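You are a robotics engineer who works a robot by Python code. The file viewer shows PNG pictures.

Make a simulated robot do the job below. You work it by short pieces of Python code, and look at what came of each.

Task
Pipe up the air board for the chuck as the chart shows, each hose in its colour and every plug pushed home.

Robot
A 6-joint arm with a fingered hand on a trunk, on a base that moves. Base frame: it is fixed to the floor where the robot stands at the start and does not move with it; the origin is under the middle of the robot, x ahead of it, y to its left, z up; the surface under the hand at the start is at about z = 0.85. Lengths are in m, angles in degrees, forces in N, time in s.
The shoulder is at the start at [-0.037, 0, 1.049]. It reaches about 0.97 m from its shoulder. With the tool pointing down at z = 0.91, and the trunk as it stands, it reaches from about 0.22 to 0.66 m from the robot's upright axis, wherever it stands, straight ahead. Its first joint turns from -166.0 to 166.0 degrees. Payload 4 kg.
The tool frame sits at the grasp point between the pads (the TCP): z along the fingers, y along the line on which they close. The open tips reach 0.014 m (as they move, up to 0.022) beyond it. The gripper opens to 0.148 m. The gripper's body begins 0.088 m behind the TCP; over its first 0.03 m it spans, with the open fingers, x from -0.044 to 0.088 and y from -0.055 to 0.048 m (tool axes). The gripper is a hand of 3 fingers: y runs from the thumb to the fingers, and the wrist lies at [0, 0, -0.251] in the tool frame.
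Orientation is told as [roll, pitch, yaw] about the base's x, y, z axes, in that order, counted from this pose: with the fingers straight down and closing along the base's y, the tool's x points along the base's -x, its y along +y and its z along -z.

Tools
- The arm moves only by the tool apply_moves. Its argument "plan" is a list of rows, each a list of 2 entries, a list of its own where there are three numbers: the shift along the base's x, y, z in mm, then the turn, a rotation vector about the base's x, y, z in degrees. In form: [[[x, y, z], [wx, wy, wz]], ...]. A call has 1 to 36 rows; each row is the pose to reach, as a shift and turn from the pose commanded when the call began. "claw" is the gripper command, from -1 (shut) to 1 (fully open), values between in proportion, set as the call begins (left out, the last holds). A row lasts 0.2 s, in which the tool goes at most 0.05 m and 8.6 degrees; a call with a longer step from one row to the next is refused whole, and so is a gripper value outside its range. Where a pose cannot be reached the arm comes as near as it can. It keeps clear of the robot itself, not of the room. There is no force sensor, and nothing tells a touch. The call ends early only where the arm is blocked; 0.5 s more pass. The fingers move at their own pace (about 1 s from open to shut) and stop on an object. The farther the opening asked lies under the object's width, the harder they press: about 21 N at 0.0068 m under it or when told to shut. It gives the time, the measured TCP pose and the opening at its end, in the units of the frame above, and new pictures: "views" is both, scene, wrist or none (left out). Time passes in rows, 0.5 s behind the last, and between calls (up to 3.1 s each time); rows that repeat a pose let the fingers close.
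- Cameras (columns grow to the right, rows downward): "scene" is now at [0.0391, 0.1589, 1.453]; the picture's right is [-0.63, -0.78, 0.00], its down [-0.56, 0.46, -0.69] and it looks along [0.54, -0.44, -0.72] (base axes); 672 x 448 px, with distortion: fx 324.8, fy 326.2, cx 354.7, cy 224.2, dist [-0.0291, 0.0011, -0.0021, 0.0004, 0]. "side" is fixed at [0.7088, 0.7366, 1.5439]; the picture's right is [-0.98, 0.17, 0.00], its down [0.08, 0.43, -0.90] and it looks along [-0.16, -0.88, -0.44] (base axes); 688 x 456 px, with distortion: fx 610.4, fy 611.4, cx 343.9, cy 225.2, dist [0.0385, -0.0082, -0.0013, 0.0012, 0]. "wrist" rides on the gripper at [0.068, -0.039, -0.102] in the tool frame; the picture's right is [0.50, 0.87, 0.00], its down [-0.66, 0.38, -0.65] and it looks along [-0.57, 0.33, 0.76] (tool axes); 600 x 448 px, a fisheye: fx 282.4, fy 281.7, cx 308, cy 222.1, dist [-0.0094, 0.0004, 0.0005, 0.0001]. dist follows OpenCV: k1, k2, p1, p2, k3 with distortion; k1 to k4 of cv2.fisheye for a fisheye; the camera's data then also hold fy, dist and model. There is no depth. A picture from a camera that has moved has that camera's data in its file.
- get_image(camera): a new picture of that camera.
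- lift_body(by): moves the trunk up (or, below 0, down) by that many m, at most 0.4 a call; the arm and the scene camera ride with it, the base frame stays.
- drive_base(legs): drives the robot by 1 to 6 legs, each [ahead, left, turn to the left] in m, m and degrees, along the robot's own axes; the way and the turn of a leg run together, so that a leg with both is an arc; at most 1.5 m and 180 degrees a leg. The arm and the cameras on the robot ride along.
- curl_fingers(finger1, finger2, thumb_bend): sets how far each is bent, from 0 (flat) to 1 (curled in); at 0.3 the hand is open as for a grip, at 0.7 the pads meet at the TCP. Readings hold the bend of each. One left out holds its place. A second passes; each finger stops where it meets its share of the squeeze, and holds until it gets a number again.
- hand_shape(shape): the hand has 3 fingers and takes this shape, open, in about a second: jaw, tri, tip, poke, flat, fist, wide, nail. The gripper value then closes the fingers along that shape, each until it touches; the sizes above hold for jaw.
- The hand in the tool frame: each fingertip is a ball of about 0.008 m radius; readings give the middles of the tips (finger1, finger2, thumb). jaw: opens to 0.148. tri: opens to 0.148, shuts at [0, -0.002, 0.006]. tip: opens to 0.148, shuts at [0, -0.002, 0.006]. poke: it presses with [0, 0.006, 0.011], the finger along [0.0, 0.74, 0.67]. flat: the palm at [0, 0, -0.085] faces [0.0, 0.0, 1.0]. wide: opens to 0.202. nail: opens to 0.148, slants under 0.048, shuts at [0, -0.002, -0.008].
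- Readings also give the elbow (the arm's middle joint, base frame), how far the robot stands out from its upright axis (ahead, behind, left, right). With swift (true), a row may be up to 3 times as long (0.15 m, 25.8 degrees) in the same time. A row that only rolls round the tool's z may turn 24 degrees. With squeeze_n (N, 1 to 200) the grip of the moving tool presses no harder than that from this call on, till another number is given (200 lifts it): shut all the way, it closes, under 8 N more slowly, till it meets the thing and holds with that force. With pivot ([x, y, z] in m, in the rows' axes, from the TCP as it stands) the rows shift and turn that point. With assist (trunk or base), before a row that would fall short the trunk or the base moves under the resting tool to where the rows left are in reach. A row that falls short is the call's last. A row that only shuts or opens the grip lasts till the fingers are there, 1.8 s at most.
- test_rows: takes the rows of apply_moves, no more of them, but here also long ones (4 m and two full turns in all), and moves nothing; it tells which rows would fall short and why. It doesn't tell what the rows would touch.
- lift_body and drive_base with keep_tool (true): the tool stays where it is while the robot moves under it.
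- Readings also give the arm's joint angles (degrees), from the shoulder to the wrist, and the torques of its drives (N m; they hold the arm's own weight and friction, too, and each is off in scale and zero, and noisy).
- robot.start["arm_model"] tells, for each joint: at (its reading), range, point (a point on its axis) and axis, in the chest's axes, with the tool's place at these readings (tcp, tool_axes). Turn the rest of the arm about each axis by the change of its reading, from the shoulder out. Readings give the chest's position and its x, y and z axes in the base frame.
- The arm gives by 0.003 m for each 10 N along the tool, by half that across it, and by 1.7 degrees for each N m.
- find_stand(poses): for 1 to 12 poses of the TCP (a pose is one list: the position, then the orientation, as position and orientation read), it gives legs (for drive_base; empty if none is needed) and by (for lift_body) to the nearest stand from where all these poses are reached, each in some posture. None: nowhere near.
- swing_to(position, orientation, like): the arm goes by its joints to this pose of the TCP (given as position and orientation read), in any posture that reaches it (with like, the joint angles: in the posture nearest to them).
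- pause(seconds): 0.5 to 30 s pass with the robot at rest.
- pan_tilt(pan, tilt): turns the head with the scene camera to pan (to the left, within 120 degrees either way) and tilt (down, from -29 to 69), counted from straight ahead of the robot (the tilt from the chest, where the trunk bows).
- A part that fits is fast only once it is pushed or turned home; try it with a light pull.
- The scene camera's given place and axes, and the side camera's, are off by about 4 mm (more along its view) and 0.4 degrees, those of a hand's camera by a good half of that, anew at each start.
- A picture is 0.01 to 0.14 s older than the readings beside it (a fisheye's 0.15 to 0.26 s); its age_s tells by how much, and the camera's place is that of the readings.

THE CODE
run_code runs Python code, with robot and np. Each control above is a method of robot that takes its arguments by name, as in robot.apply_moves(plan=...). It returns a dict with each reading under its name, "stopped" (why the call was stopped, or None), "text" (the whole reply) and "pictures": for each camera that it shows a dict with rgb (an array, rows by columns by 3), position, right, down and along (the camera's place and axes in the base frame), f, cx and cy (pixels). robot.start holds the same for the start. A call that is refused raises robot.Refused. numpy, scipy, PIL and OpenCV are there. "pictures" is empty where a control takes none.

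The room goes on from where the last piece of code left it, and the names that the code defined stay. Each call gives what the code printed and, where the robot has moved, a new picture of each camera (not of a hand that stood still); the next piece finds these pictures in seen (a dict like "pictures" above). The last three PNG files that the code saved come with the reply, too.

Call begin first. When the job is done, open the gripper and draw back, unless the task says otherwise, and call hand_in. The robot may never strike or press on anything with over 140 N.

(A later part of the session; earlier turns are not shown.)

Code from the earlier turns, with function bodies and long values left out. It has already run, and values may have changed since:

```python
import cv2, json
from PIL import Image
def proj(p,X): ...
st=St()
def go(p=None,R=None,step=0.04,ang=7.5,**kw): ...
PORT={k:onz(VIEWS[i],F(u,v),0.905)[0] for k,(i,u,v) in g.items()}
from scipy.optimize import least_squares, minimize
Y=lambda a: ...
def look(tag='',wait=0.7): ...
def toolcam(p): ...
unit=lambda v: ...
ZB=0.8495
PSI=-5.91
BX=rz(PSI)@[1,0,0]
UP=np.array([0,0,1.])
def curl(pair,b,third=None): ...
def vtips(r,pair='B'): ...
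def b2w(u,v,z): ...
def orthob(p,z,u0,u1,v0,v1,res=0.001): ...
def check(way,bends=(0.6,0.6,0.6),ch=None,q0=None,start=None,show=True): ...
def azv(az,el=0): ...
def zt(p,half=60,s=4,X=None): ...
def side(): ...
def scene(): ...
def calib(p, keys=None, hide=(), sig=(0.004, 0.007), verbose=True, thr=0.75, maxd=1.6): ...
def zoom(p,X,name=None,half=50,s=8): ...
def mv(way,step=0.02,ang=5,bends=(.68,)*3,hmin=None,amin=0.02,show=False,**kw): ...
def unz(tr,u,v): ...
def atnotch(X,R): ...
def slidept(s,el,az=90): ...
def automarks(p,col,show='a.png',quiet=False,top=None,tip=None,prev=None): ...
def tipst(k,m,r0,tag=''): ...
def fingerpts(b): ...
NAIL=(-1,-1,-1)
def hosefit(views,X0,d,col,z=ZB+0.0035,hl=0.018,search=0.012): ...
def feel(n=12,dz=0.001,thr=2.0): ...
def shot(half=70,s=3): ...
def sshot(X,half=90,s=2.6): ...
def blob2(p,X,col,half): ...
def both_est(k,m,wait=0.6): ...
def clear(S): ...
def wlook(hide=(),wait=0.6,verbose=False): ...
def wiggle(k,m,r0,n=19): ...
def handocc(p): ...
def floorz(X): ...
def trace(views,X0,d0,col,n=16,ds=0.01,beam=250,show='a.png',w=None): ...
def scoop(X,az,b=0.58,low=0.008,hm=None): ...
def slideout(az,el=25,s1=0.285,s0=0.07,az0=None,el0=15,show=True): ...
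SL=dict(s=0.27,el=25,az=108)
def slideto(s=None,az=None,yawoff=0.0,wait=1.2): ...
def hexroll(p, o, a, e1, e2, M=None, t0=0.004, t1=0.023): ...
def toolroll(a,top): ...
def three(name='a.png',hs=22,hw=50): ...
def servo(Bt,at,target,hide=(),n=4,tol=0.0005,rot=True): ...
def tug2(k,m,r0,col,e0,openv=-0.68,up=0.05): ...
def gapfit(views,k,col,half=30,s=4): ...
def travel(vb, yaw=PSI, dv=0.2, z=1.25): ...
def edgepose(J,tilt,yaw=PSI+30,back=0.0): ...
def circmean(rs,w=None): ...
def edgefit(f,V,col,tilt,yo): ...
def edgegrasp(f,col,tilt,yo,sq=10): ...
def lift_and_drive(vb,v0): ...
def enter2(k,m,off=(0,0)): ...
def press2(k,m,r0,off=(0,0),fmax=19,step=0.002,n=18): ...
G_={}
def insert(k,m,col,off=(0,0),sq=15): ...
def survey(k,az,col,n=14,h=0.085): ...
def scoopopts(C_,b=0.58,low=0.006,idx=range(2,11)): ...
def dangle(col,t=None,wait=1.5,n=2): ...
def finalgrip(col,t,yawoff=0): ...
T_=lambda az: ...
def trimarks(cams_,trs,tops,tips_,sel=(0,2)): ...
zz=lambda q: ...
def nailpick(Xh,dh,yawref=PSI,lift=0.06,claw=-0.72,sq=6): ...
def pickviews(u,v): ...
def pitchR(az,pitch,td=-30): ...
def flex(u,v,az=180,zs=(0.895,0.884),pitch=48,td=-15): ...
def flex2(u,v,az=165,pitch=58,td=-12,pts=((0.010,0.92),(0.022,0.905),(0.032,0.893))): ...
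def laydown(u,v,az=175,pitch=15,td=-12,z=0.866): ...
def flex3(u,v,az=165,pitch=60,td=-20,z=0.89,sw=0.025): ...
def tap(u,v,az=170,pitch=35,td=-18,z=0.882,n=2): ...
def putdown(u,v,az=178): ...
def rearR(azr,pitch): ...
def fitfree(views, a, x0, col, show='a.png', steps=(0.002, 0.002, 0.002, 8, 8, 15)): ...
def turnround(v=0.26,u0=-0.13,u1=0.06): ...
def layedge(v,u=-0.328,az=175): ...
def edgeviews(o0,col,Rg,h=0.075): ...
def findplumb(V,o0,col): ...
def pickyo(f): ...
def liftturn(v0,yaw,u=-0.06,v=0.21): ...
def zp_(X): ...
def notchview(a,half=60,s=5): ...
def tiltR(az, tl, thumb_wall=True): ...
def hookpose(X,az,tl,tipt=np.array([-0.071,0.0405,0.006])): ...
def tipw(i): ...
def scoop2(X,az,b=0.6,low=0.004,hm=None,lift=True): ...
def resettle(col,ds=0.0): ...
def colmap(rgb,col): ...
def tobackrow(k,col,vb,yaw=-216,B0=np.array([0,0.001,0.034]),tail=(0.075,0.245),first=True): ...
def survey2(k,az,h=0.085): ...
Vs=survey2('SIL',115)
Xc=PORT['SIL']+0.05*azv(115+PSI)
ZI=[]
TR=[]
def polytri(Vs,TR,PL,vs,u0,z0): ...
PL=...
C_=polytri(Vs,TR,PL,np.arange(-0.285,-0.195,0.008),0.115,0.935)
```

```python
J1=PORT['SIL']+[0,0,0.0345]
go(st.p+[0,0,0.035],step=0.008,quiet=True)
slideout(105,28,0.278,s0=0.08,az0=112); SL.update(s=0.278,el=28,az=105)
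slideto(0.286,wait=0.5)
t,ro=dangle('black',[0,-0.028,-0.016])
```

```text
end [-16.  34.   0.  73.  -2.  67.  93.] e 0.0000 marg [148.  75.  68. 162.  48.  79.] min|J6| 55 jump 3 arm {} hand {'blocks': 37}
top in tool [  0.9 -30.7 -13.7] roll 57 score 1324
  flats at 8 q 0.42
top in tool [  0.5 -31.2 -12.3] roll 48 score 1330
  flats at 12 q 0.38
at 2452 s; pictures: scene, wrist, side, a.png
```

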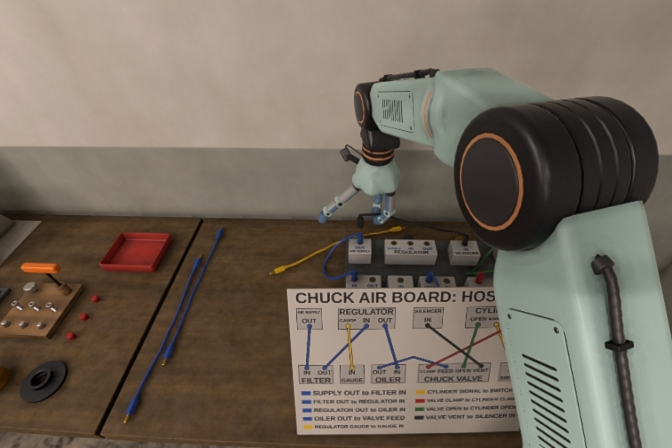

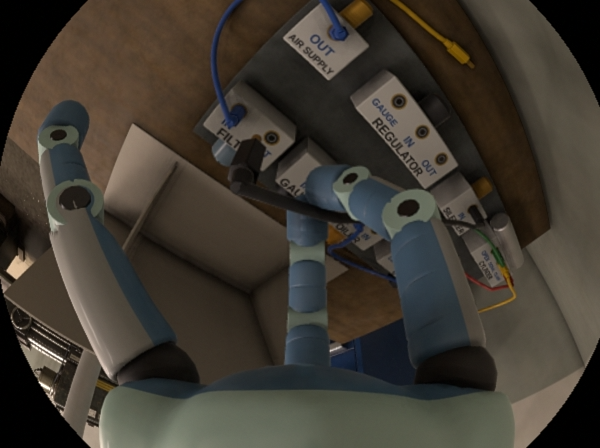

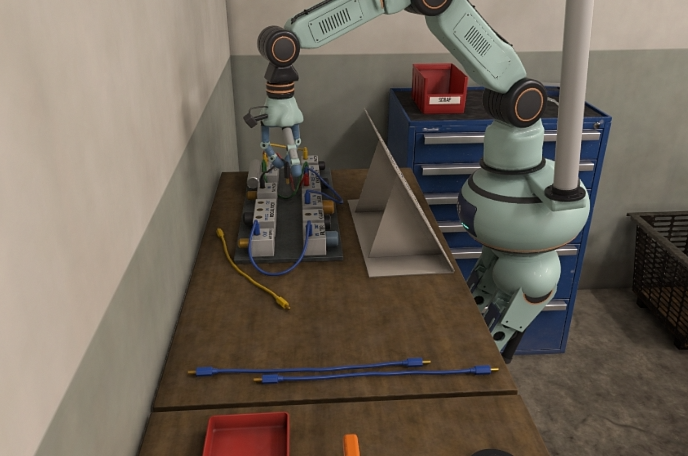

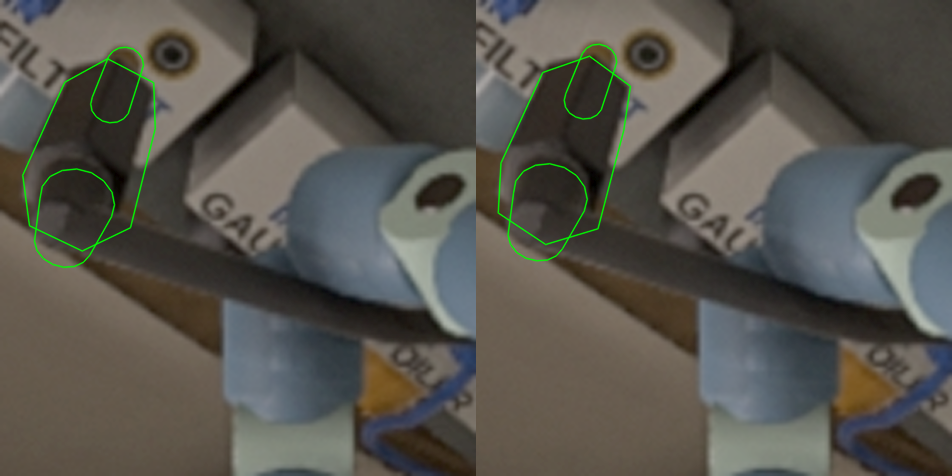

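```python
R_=T_(125); check([(atnotch(slidept(0.305,35,125),R_),R_)],bends=(.7,.7,.3))
SL['el']=35; slideto(0.295,az=125,wait=0.5)
t,ro=dangle('black',[0,-0.02,-0.012])
a=look(wait=0.5); im,tr=zoom(toolcam(a),np.array([0,-0.008,0.004]),half=50,s=8); Image.fromarray((255*(im/255.)**0.6).astype(np.uint8)).save('b.png')
```

```text
end [-15.  18.   0.  92.  -2.  64.  72.] e 0.0000 marg [148.  88.  55. 162.  49.  84.] min|J6| 64 jump 5 arm {} hand {}
top in tool [  2.6 -21.  -22.4] roll 60 score 1619
  flats at 34 q 0.61
top in tool [  2.9 -21.1 -23.6] roll 60 score 1675
  flats at 34 q 0.62
at 2464 s; pictures: scene, wrist, side, a.png, b.png
```

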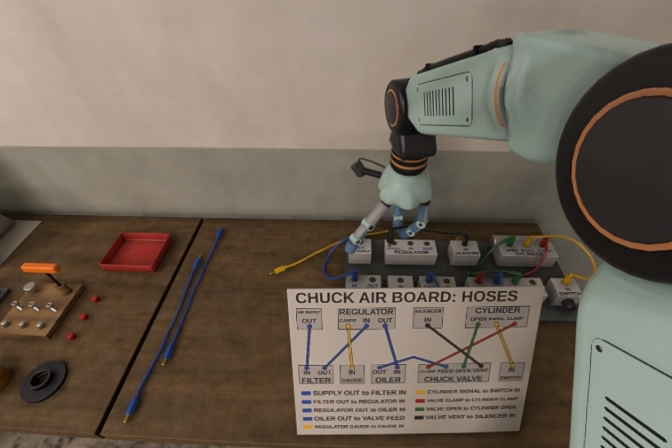

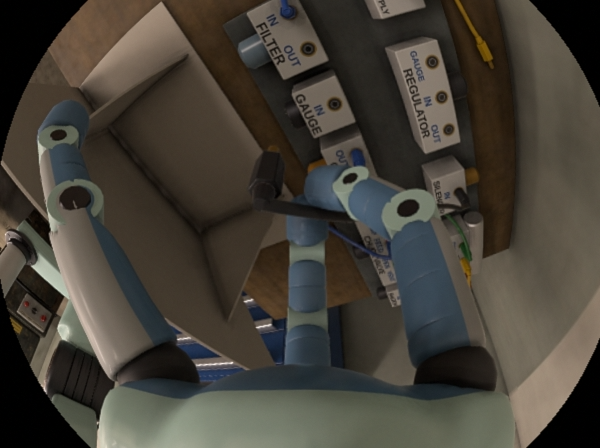

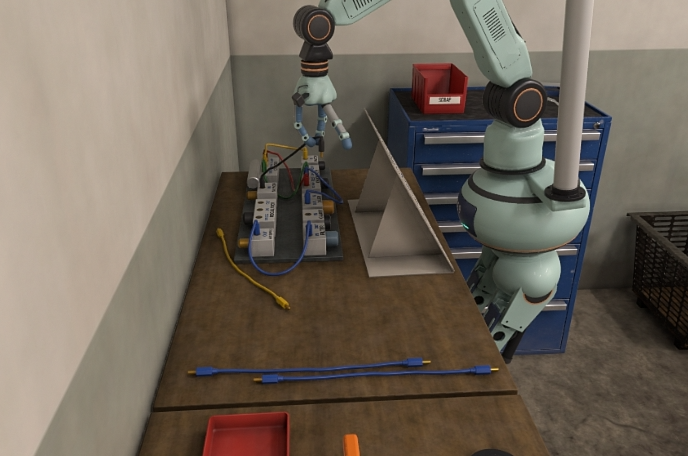

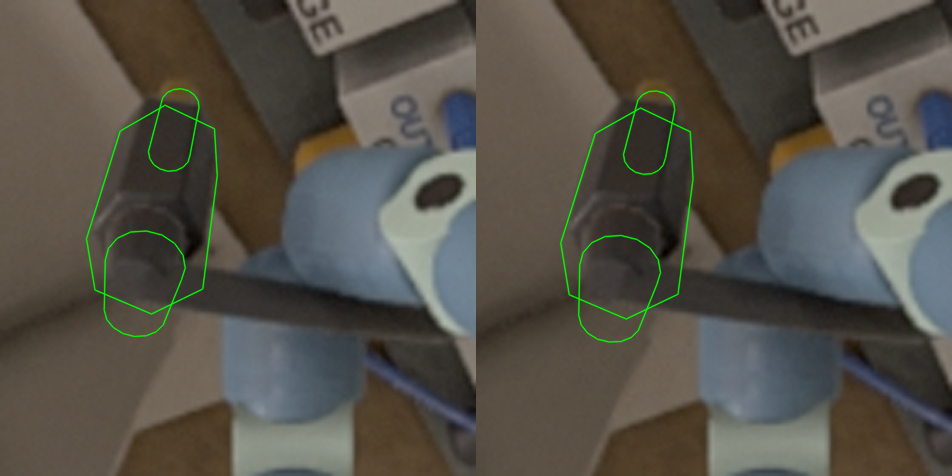

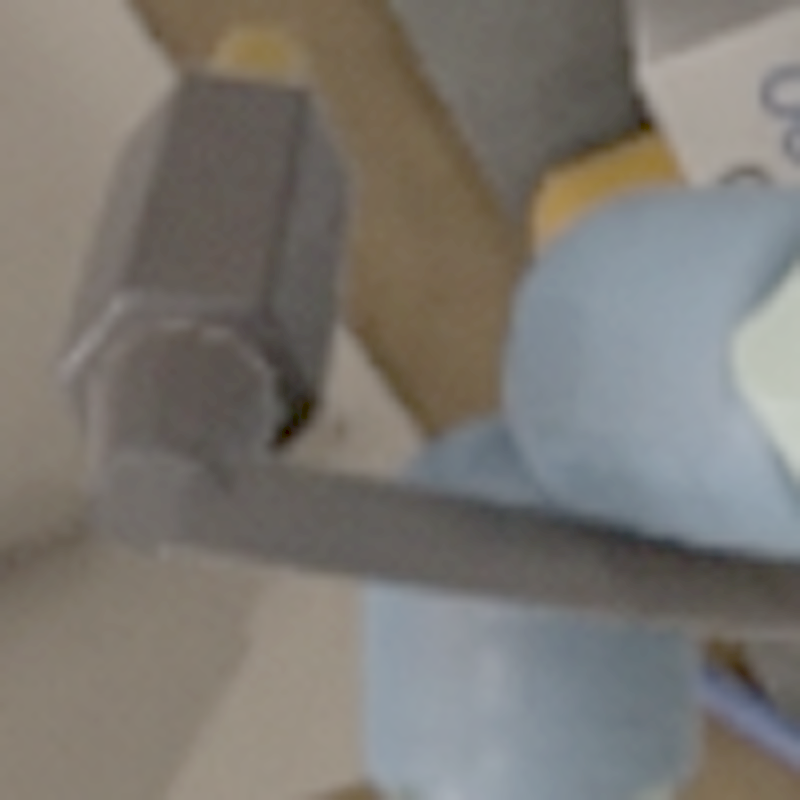

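```python
def pxplumb(a,tr,top,tip):
    pc=toolcam(a); dn=a['tR'].T@(-UP); q1,q2=np.ravel(unz(tr,*top)),np.ravel(unz(tr,*tip))
    r=least_squares(lambda x:np.r_[proj(pc,x)[0]-q1,proj(pc,x+0.049*dn)[0]-q2,x[0]/0.001],[0,-0.02,-0.013]); print('top',(r.x*1000).round(1),r.fun.round(1)); return r.x
t=pxplumb(a,tr,(158,500),(257,57)); print(toolroll(a,t))
curl('A',None,0.55)
a=slideto(SL['s']+max(0,-0.0122-t[1])*0.95,wait=1.0)
im,tr=zoom(toolcam(a),np.array([0,-0.008,0.004]),half=50,s=8); Image.fromarray((255*(im/255.)**0.6).astype(np.uint8)).save('b.png'); print(SL,vtips(st.r,'A').tolist())
```

```text
top [  0.3 -21.2 -13.9] [-0.1 -0.3  0.   0.6  0.3]
(40, 0.3510543667262319)
{'s': np.float64(0.3035408553023239), 'el': 35, 'az': 125} [[5.9, 4.0, 4.7], [-7.8, 4.2, 5.4], [0.0, -35.0, 5.1]]
at 2467 s; pictures: scene, wrist, side, b.png
```

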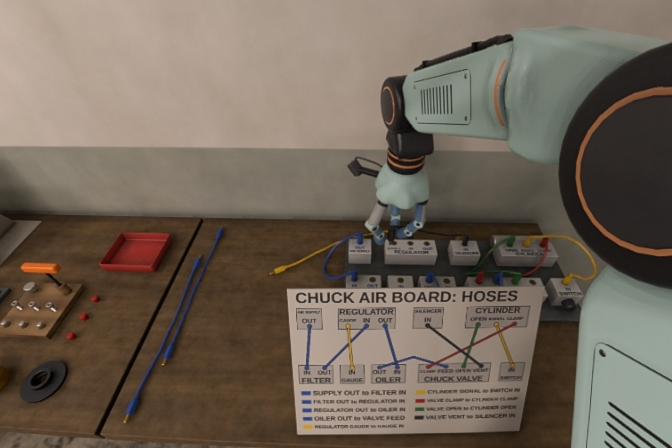

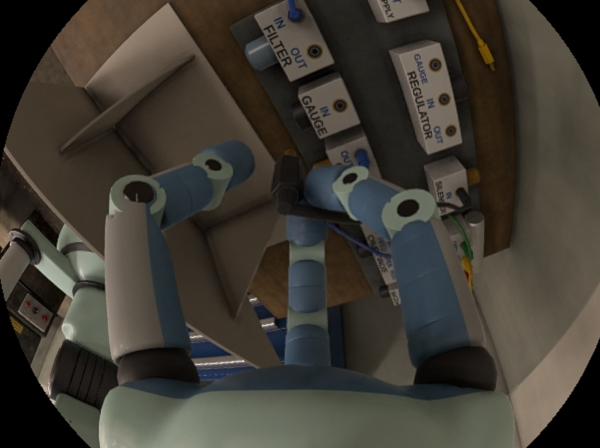

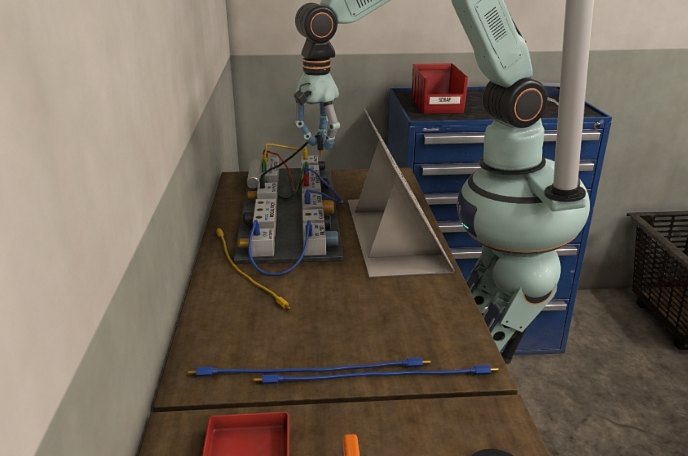

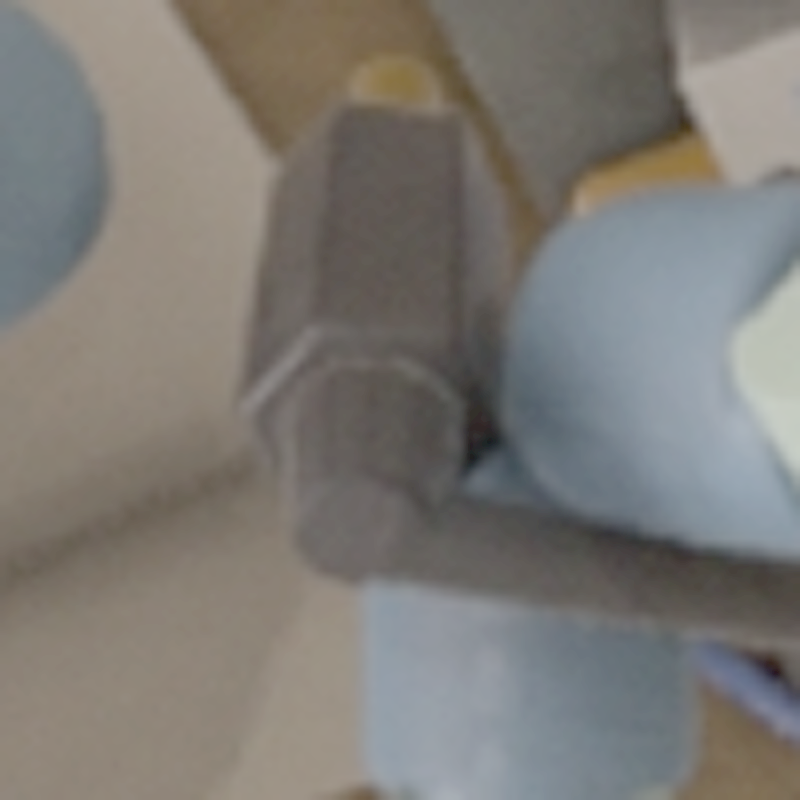

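```python
t=pxplumb(a,tr,(355,528),(395,87))
def closegrip(col):
    curl('A',None,0.70); a=look(wait=0.5); ims=[zt(a,50,4)]; print(vtips(st.r,'A').tolist())
    slideto(SL['s']-0.018,wait=0.5)
    go(claw=-1,squeeze_n=6,quiet=True); robot.pause(seconds=0.5); go(claw=-1,squeeze_n=10,quiet=True); a=look(wait=0.7); print(vtips(st.r,'A').tolist(),st.r['opening']); ims.append(zt(a,50,4))
    Image.fromarray(np.hstack(ims)).save('a.png')
    m=automarks(a,col,show=None); Image.fromarray((255*(np.hstack(ims+[m['im']])/255.)**0.75).astype(np.uint8)).save('a.png'); return m
m=closegrip('black')
```

```text
top [  0.6 -10.7  -9.7] [-0.4 -0.6  0.4  1.1  0.6]
[[7.1, 5.7, 5.5], [-5.8, 4.2, 5.0], [-0.6, -16.5, 8.8]]
[[8.1, 7.8, 5.8], [-5.5, 5.3, 5.5], [-0.3, -15.6, 7.7]] 0.0024
top [ 3.1 -3.2 -8.1] tip [ 1.6  4.4 41.3] tilt x,y [-1.7  8.7] res [ 0.   1.   3.  -0.4]
   px [303.2 207.5] [314.6 162. ] scores 0.75 0.58
at 2474 s; pictures: scene, wrist, side, a.png
```

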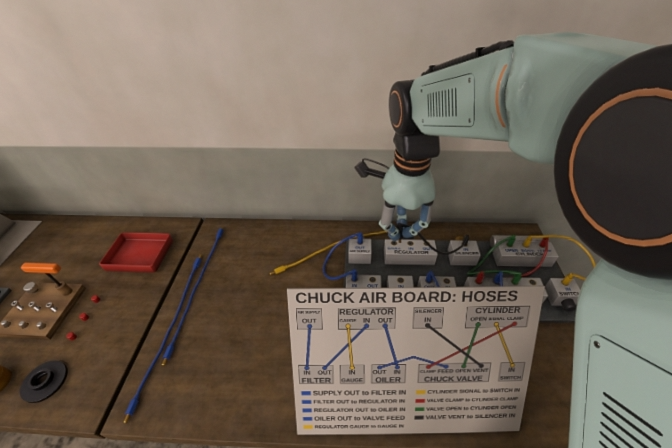

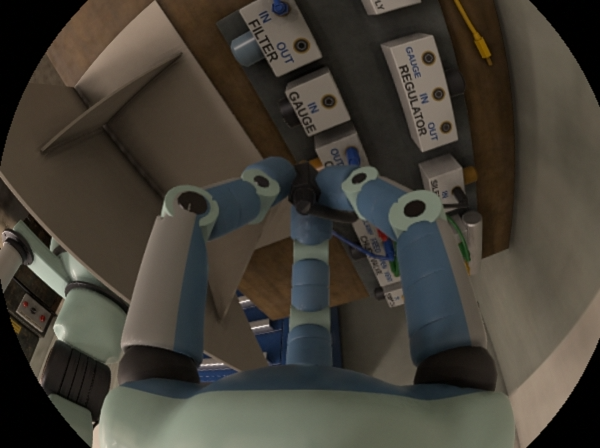

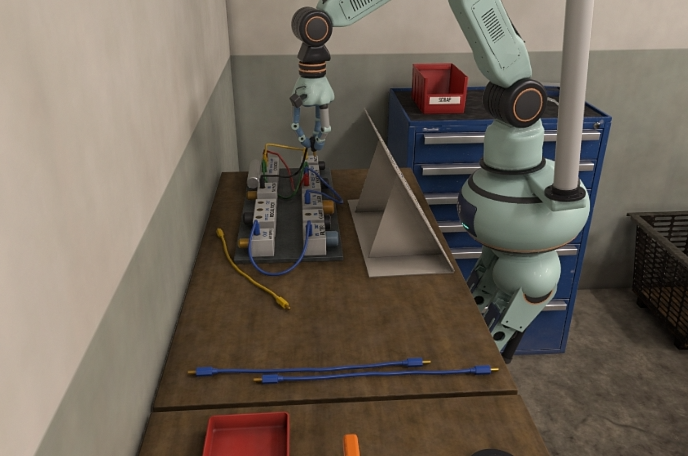

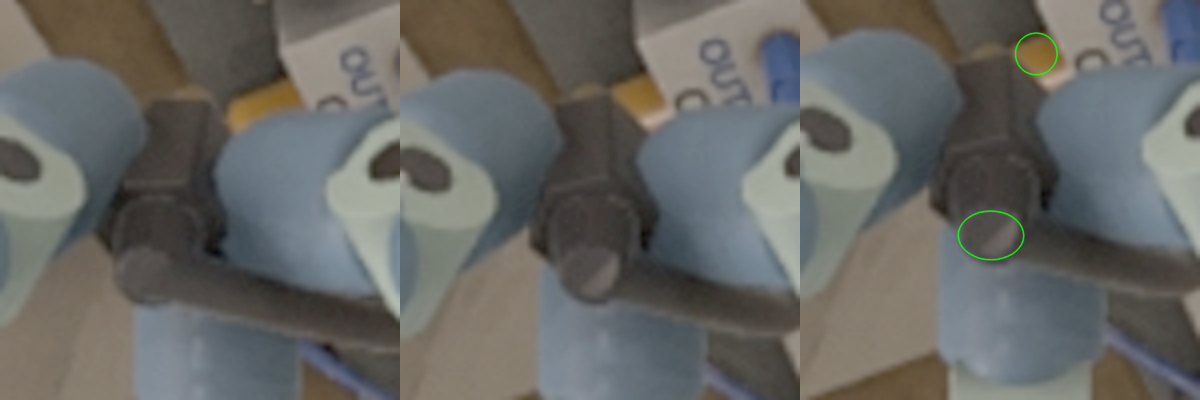

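```python
way=[(b2w(-0.01,-0.17,1.14),T_(135)),(b2w(0.0,-0.27,1.17),T_(155)),(b2w(0.0,-0.37,1.14),T_(175)),(b2w(-0.005,-0.43,1.08),T_(180)),(b2w(-0.012,-0.435,1.01),T_(180))]
mv(way,step=0.012,ang=5,show=True); a=look(wait=1.0); print(st.r['opening'],vtips(st.r,'A').tolist())
cams_,trs=three()
```

```text
end [ 25.  31.   0.  91.   3.  54. -25.] e 0.0000 marg [139.  87.  56. 161.  42. 108.] min|J6| 54 jump 8 arm {} hand {}
0.0024 [[8.1, 7.8, 5.8], [-5.5, 5.3, 5.5], [-0.3, -15.6, 7.7]]
at 2486 s; pictures: scene, wrist, side, a.png
```

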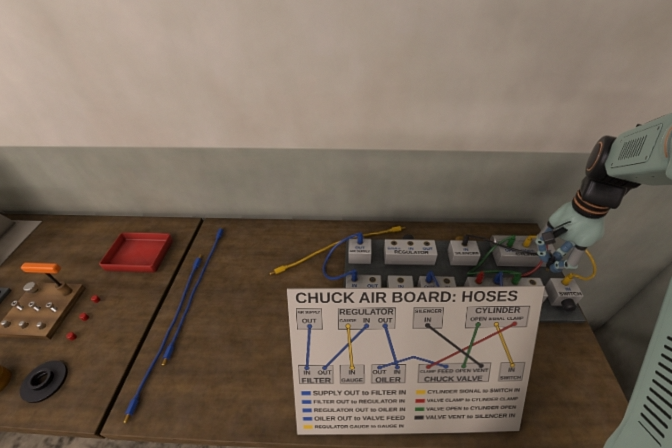

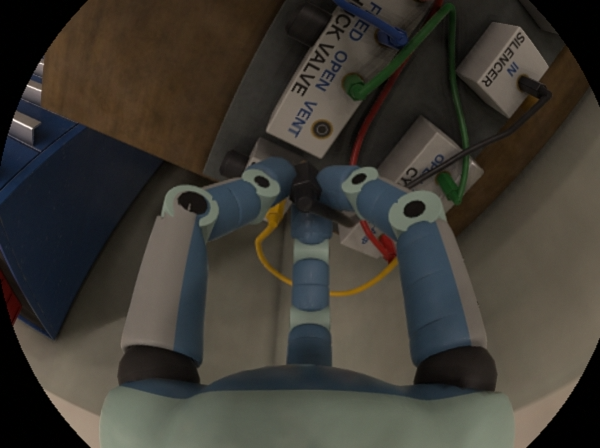

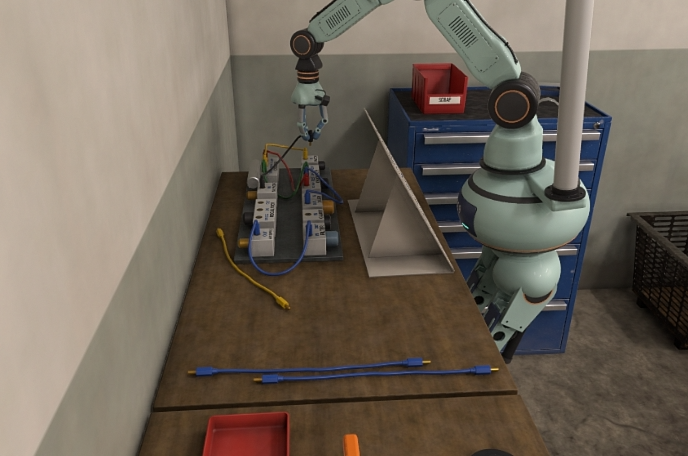

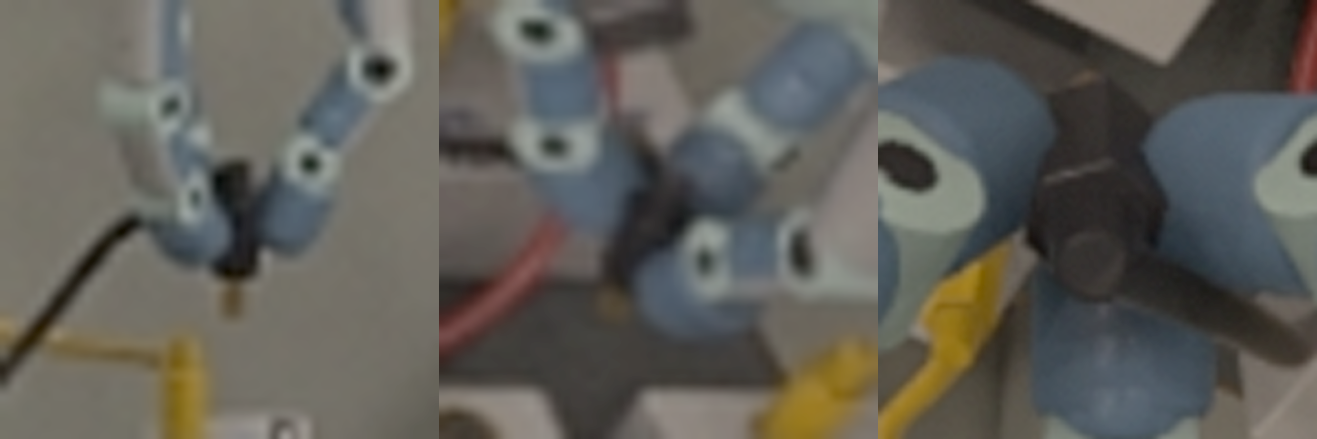

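```python
tops=[(240,171),(226,182),(214,260)]; tps=[(232,313),(170,305),(210,95)]
for sel in ((0,2),(1,2),(0,1,2)): o_=trimarks(cams_,trs,tops,tps,sel=sel)
a=cams_[2]; m=automarks(a,'black',top=np.ravel(unz(trs[2],214,260)),tip=np.ravel(unz(trs[2],210,95)),show='b.png')
ims=[]
for p,tr in zip(cams_[:2],trs[:2]):
    im,tr=zoom(p,a['tp']+a['tR']@[0,0,0.008],half=22,s=14); ims.append(im)
    for t_ in a['tips']:
        X=a['tp']+a['tR']@t_; q=(proj(p,X)[0]-tr[:2]+.5)*14-.5; cv2.circle(im,(int(q[0]),int(q[1])),int(0.008/((X-p['position'])@p['along'])*p['f']*14),(255,0,255),1)
    for P_ in (m['A'],m['B']):
        q=(proj(p,a['tp']+a['tR']@P_)[0]-tr[:2]+.5)*14-.5; cv2.circle(im,(int(q[0]),int(q[1])),4,(0,255,255),1)
Image.fromarray(np.hstack(ims)).save('a.png')
```

```text
[ 6.  -4.5 -8.5] [0.3, 0.3]
[-0.8 -1.7 36. ] [0.1, 0.1]
len 45.1 tilt [-8.6  3.7]
[ 10.2  -6.3 -14.1] [0.5, 0.5]
[ 0.3 -1.9 34.4] [0.3, 0.3]
len 49.7 tilt [-11.4   5. ]
[ 7.5 -4.3 -9.8] [1.0, 1.3, 0.9]
[-0.2 -1.5 35.5] [0.3, 0.5, 0.4]
len 46.0 tilt [-9.6  3.4]
top [ 4.4 -3.5 -6.4] tip [-4.2  0.2 42.7] tilt x,y [-9.9  4.2] res [ 0. -0. -0. -0.]
   px [304.2 202.7] [303.3 165.2] scores 9.00 9.00
at 2486 s; pictures: b.png, a.png
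```

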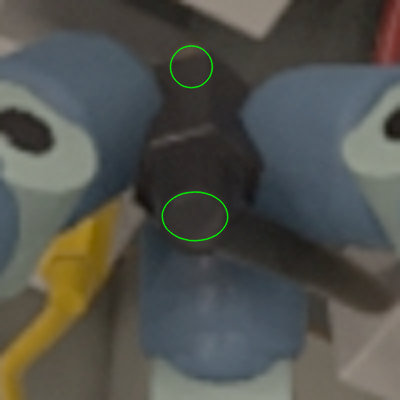

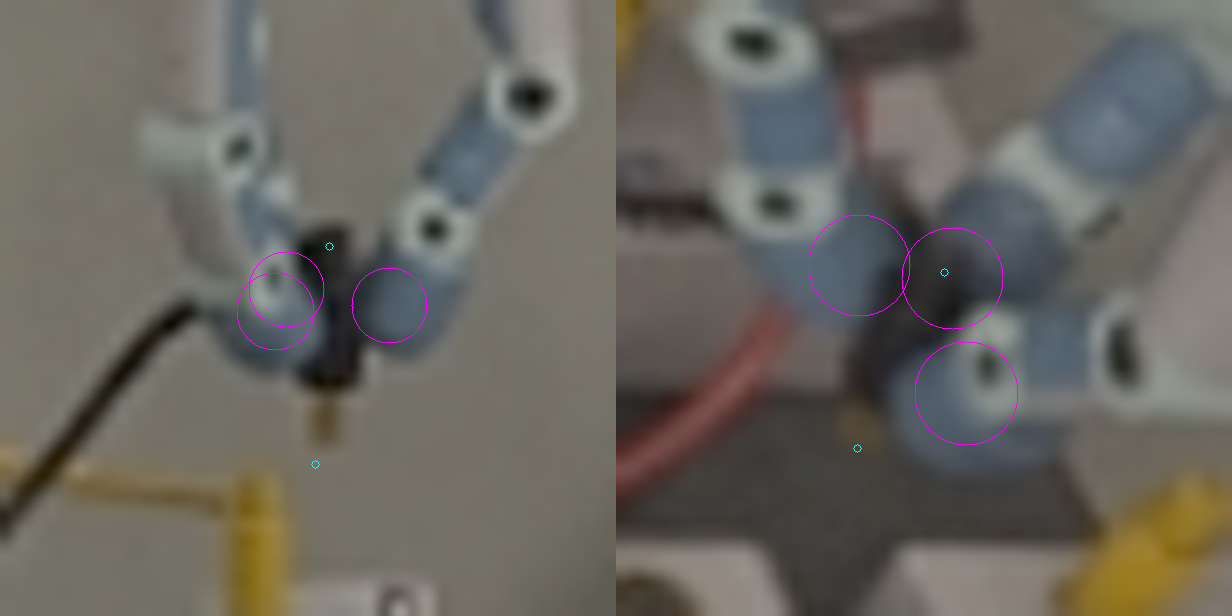

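```python
def touchcal(k,m,spot,fthr=1.3):
    X=PORT[k]+spot; v=servo(m['B'],m['a'],X+[0,0,0.007],n=2); go(st.p-[0,0,0.001],quiet=True); v,e,_=tipst(k,m,None); r0=st.r; log=[]
    for i in range(16):
        go(st.p-[0,0,0.001],quiet=True); v,e,Fv=tipst(k,m,r0); log.append((float(round(e[2],1)),float(round(Fv[2],1))))
        if Fv[2]>fthr and i>0: break
    print('touch',log[-5:]); im=zt(v,50,4); go(st.p+[0,0,0.009],step=0.005,quiet=True); return e[2],Fv[2],im
m['B']=np.array([-0.002,-0.001,0.038]); m['a']=unit([-0.16,0.065,0.985])
mv([(b2w(-0.016,-0.433,0.975),T_(180))],step=0.01)
ez,F,im=touchcal('VV',m,-0.016*BX)
v=wlook(wait=0.5); Image.fromarray((255*(np.hstack([im,zt(v,50,4)])/255.)**0.7).astype(np.uint8)).save('b.png')
cams_,trs=three()
```

```text
servo [[-1.1, -1.3, 32.1], [-0.0, 0.9, 6.0], [-0.5, -0.8, 7.1]] tilt [-0.1  0. ]
touch [(1.7, -0.6), (-0.1, 0.0), (-0.6, -0.4), (-0.8, 0.9), (-1.3, 4.3)]
at 2501 s; pictures: scene, wrist, side, b.png, a.png
```

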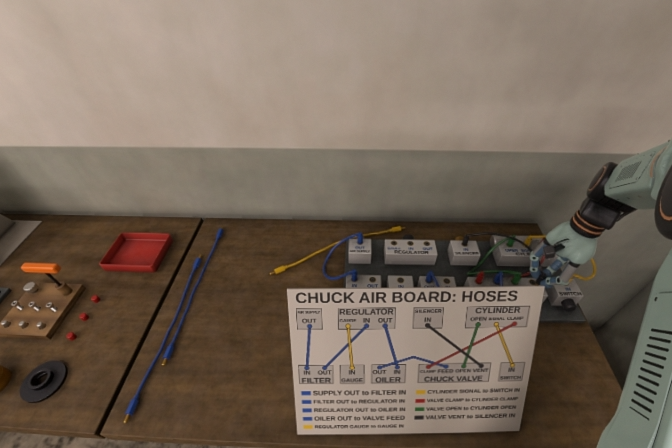

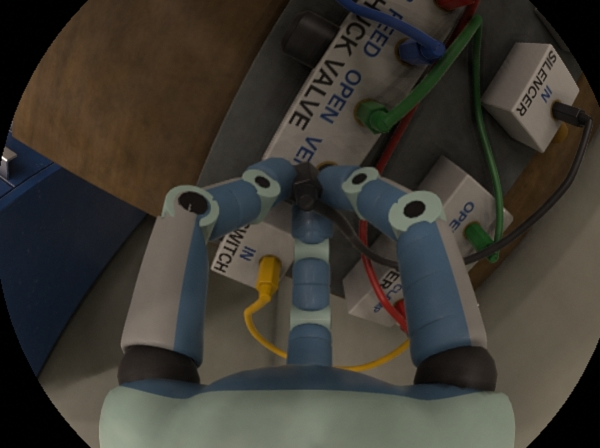

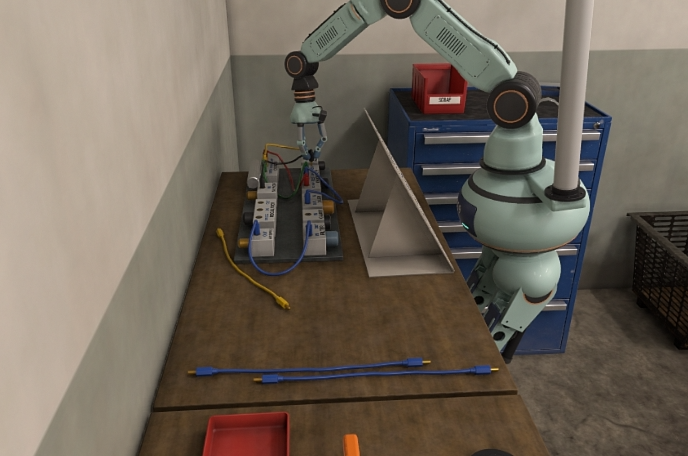

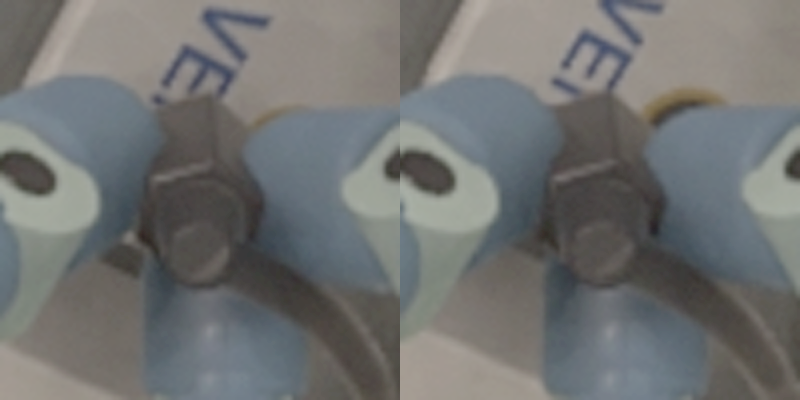

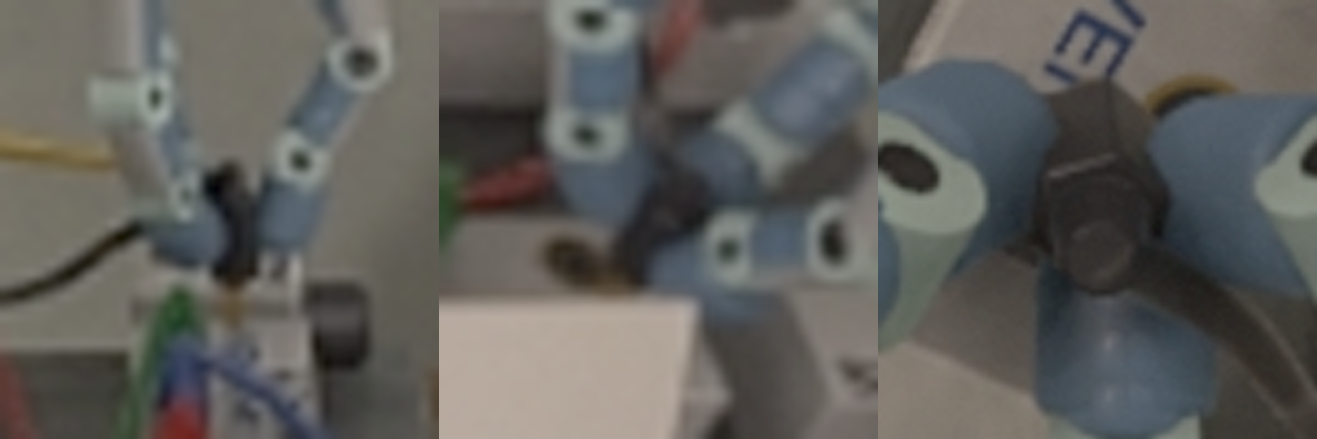

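```python
a=cams_[2]; pc=toolcam(a); qT=np.ravel(unz(trs[2],217,250)); qB=np.ravel(unz(trs[2],210,101)); print(qT,qB)
r=least_squares(lambda x:np.r_[proj(pc,x[:3])[0]-qT,proj(pc,x[3:])[0]-qB,(x[5]-0.0373)*3000,(np.linalg.norm(x[3:]-x[:3])-0.05)*3000],[0.006,-0.004,-0.01,-0.002,-0.001,0.037])
m['A'],m['B']=r.x[:3],r.x[3:]; m['a']=unit(m['B']-m['A']); print((r.x*1000).round(1),np.degrees(m['a'][:2]).round(1))
ok,r0,v,e=enter2('VV',m); G_.update(r0=r0,e=e)
Image.fromarray((255*(zt(v,50,6)/255.)**0.7).astype(np.uint8)).save('a.png'); print(ok,e)
```

```text
[304.9318 200.4318] [303.3409 166.5682]
[  8.8  -5.5 -11.2  -2.3  -0.8  37.3] [-12.6   5.4]
servo [[-15.9, -1.1, 6.7], [0.9, 0.5, 6.3], [-0.0, -0.0, 4.8]] tilt [-0.1 -0.1]
enter [([0.3, -0.3, -0.5], -0.2), ([-0.9, 0.8, -2.5], 0.4), ([-0.2, -0.9, -2.5], 0.9), ([-0.2, 0.9, -4.5], 2.8)]
True [-0.2178  0.9231 -4.5277]
at 2512 s; pictures: scene, wrist, side, a.png
```

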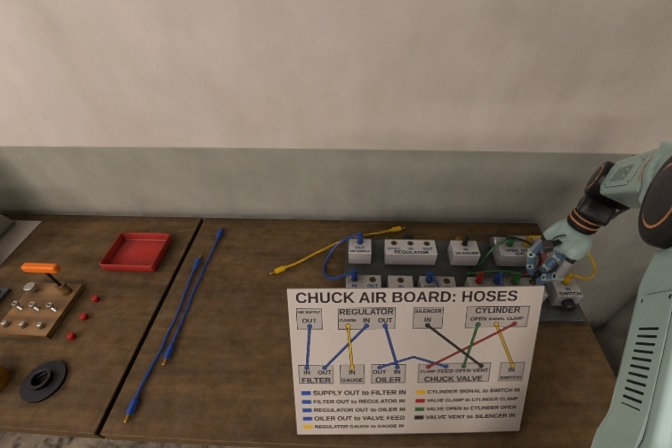

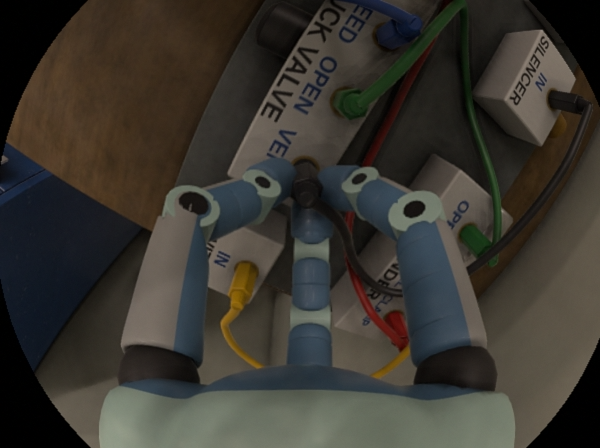

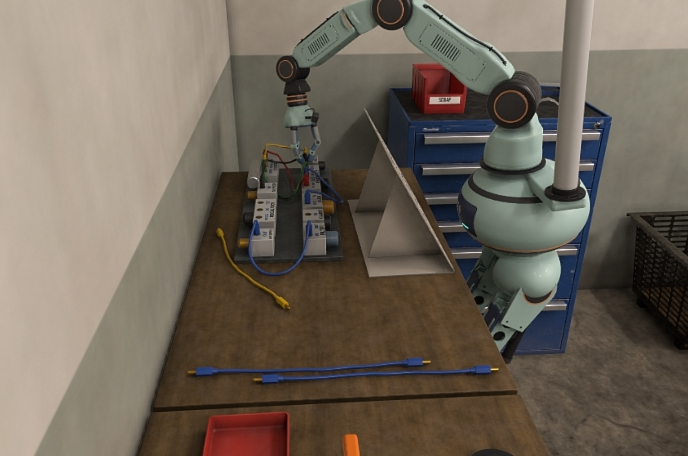

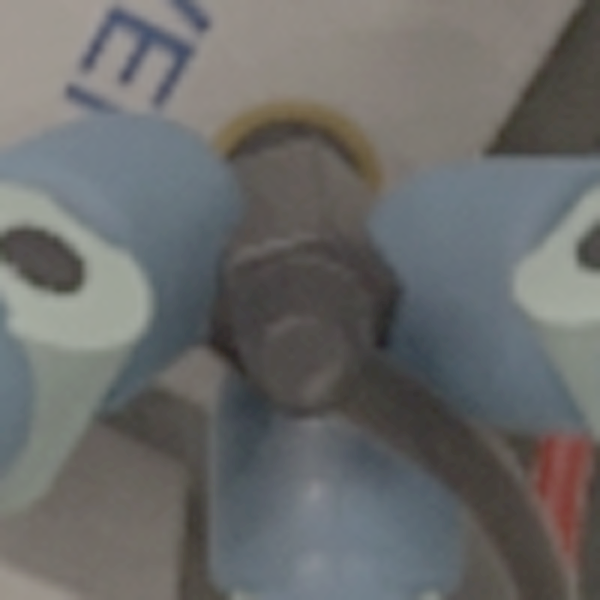

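```python
go(claw=-1,squeeze_n=14,quiet=True); v,e,Fv=press2('VV',m,r0,off=(0,0.2)); ims=[zt(v,50,4)]; done=False
if e[2]<-13 and Fv[2]>17: done=tug2('VV',m,r0,'black',e[2]); v=wlook(); ims.append(zoom(v,PORT['VV']+[0,0,0.015],half=50,s=4)[0])
Image.fromarray((255*(np.hstack(ims)/255.)**0.7).astype(np.uint8)).save('a.png'); print(done)
```

```text
press [(-5.1, 4.1), (-7.2, 3.4), (-9.6, 5.3), (-10.2, 7.1), (-11.4, 9.6), (-11.8, 11.6), (-12.3, 13.2), (-15.8, 9.8), (-16.1, 13.3), (-15.7, 18.0), (-16.1, 22.1)] xy [ 0.3 -0.7] open 0.003
tug [(-15.3, 9.5), (-15.2, 7.3), (-16.8, 2.8), (-16.6, 0.8), (-16.4, -1.9), (-15.1, -5.5), (-17.8, 20.3)] HELD
True
at 2534 s; pictures: scene, wrist, side, a.png
```

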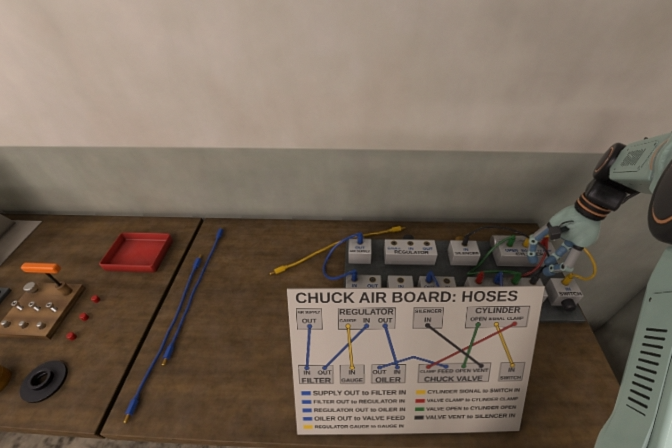

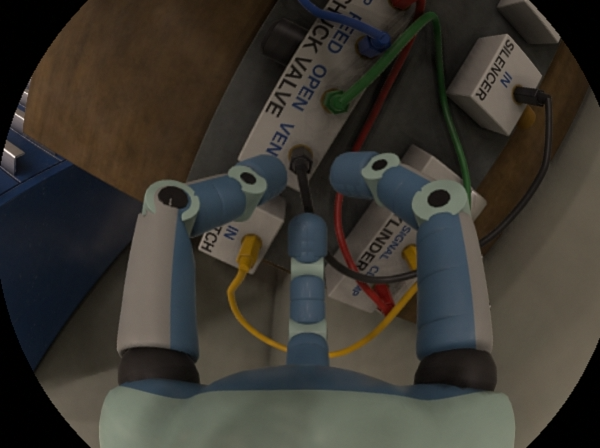

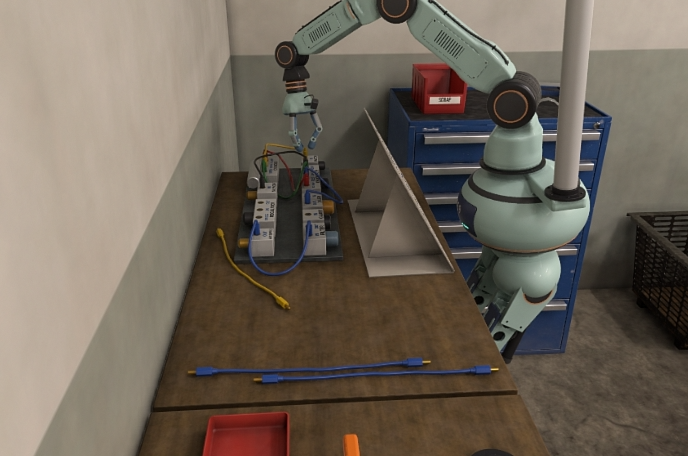

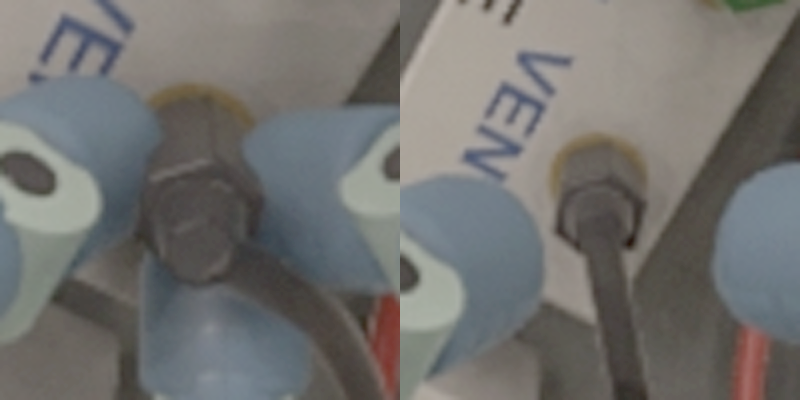

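```python
go(claw=-0.5,quiet=True); go(st.p+[0,0,0.04],quiet=True,step=0.01); mv([(st.p+[0,0,0.03],T_(185))],bends=(.6,)*3)
travel(0.025,dv=0.25)
robot.hand_shape(shape='nail'); go(claw=-0.72,quiet=True)
mv([(b2w(0.0,0.35,1.1),Y(PSI)),(b2w(0.055,0.40,0.95),Y(PSI))],bends=NAIL,step=0.035,show=True); a1=look(wait=0.6)
mv([(b2w(0.05,0.395,0.91),Y(PSI))],bends=NAIL,show=True); a2=look(wait=0.6)
Xh,dh,im=hosefit([a1,a2],b2w(0.03,0.41,0),BX,'blue',search=0.006)
Image.fromarray(im).save('a.png'); Image.fromarray(np.hstack([orthob(p,ZB+0.004,-0.05,0.2,0.28,0.5,res=0.0005) for p in (a1,a2)])).save('b.png')
```

```text
base [-0.5057  0.0322] -4.6 tcp [-0.0705  0.281   1.2507] [-29.5, 15.7, 0.0, 73.7, -3.0, 85.7, -58.7]
end [-31.  57.   0.  49.  -3.  68. -56.] e 0.0000 marg [133.  61.  47. 161.  32. 114.] min|J6| 68 jump 5 arm {} hand {}
end [-31.  59.   0.  53.  -3.  63. -56.] e 0.0000 marg [133.  59.  50. 161.  49. 116.] min|J6| 63 jump 3 arm {} hand {}
hose b [ 30.  410.4 853. ] score 145
at 2553 s; pictures: scene, wrist, side, a.png, b.png
```

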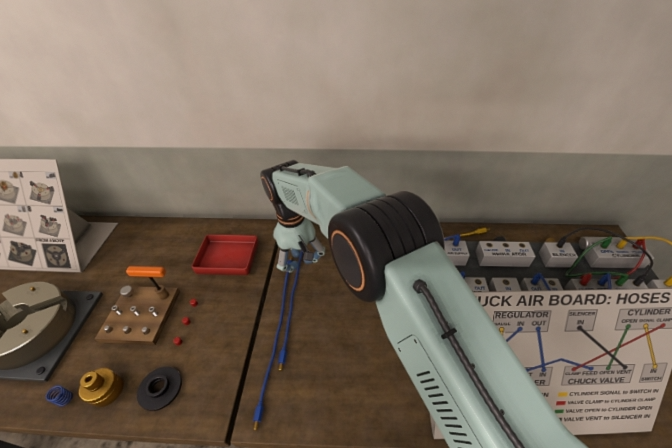

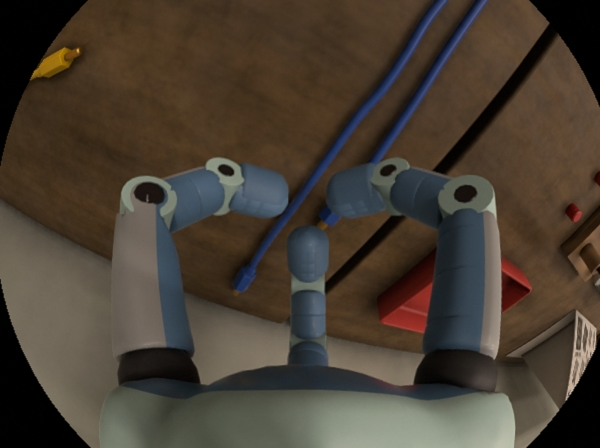

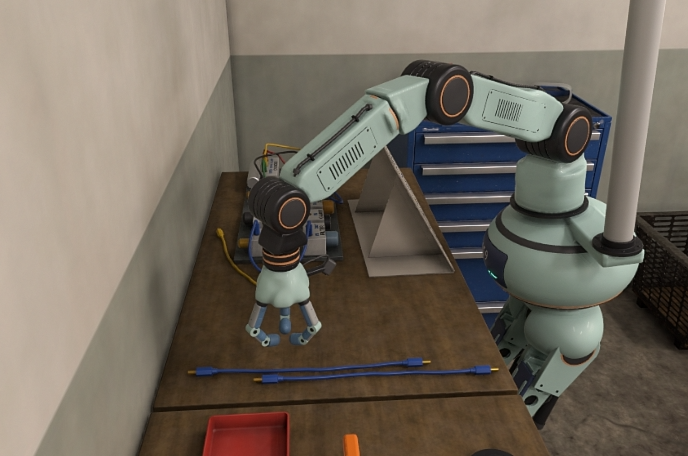

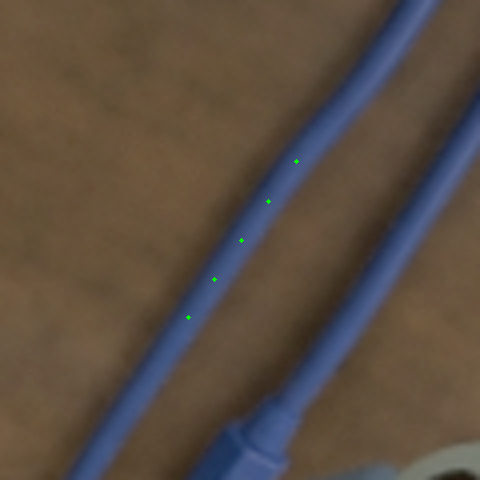

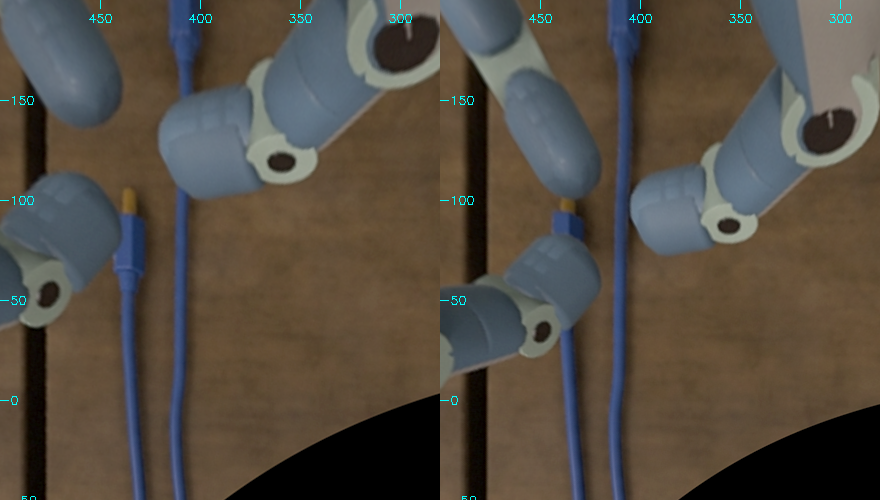

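```python
Xh,dh,im0=hosefit([a1,a2],b2w(0.017,0.411,0),BX,'blue',search=0.004)
im=nailpick(Xh,dh,yawref=PSI,lift=0.017,claw=-0.77,sq=5); Image.fromarray(im).save('a.png')
go(st.p-[0,0,0.008],quiet=True); z_=st.p[2]
mv([(b2w(0.0,0.34,z_),Y(PSI)),(b2w(-0.045,0.275,z_),Y(PSI)),(b2w(-0.02,0.31,z_),Y(PSI))],bends=NAIL,step=0.012,show=True,hmin={'bench':-0.002})
go(st.p-[0,0,0.004],quiet=True); go(claw=-0.65,quiet=True); robot.pause(seconds=0.5); go(st.p+[0,0,0.07],step=0.012,quiet=True); go(claw=-0.72,quiet=True)
s_=side(); Image.fromarray(orthob(s_,ZB+0.004,-0.34,0.27,0.1,0.5)).save('b.png')
```

```text
hose b [ 17.  410.8 853. ] score 146
feel steps 4 F 2.8 tcp z 2.1
[[8.1, 5.2, -8.6], [-6.7, 4.8, -8.4], [-0.2, -9.7, -8.4]] 0.0024
end [-27.  48.   0.  87.  -4.  40. -58.] e 0.0000 marg [132.  61.  51. 160.  63. 112.] min|J6| 35 jump 7 arm {} hand {'bench': 10}
at 2577 s; pictures: scene, wrist, side, a.png, b.png
```

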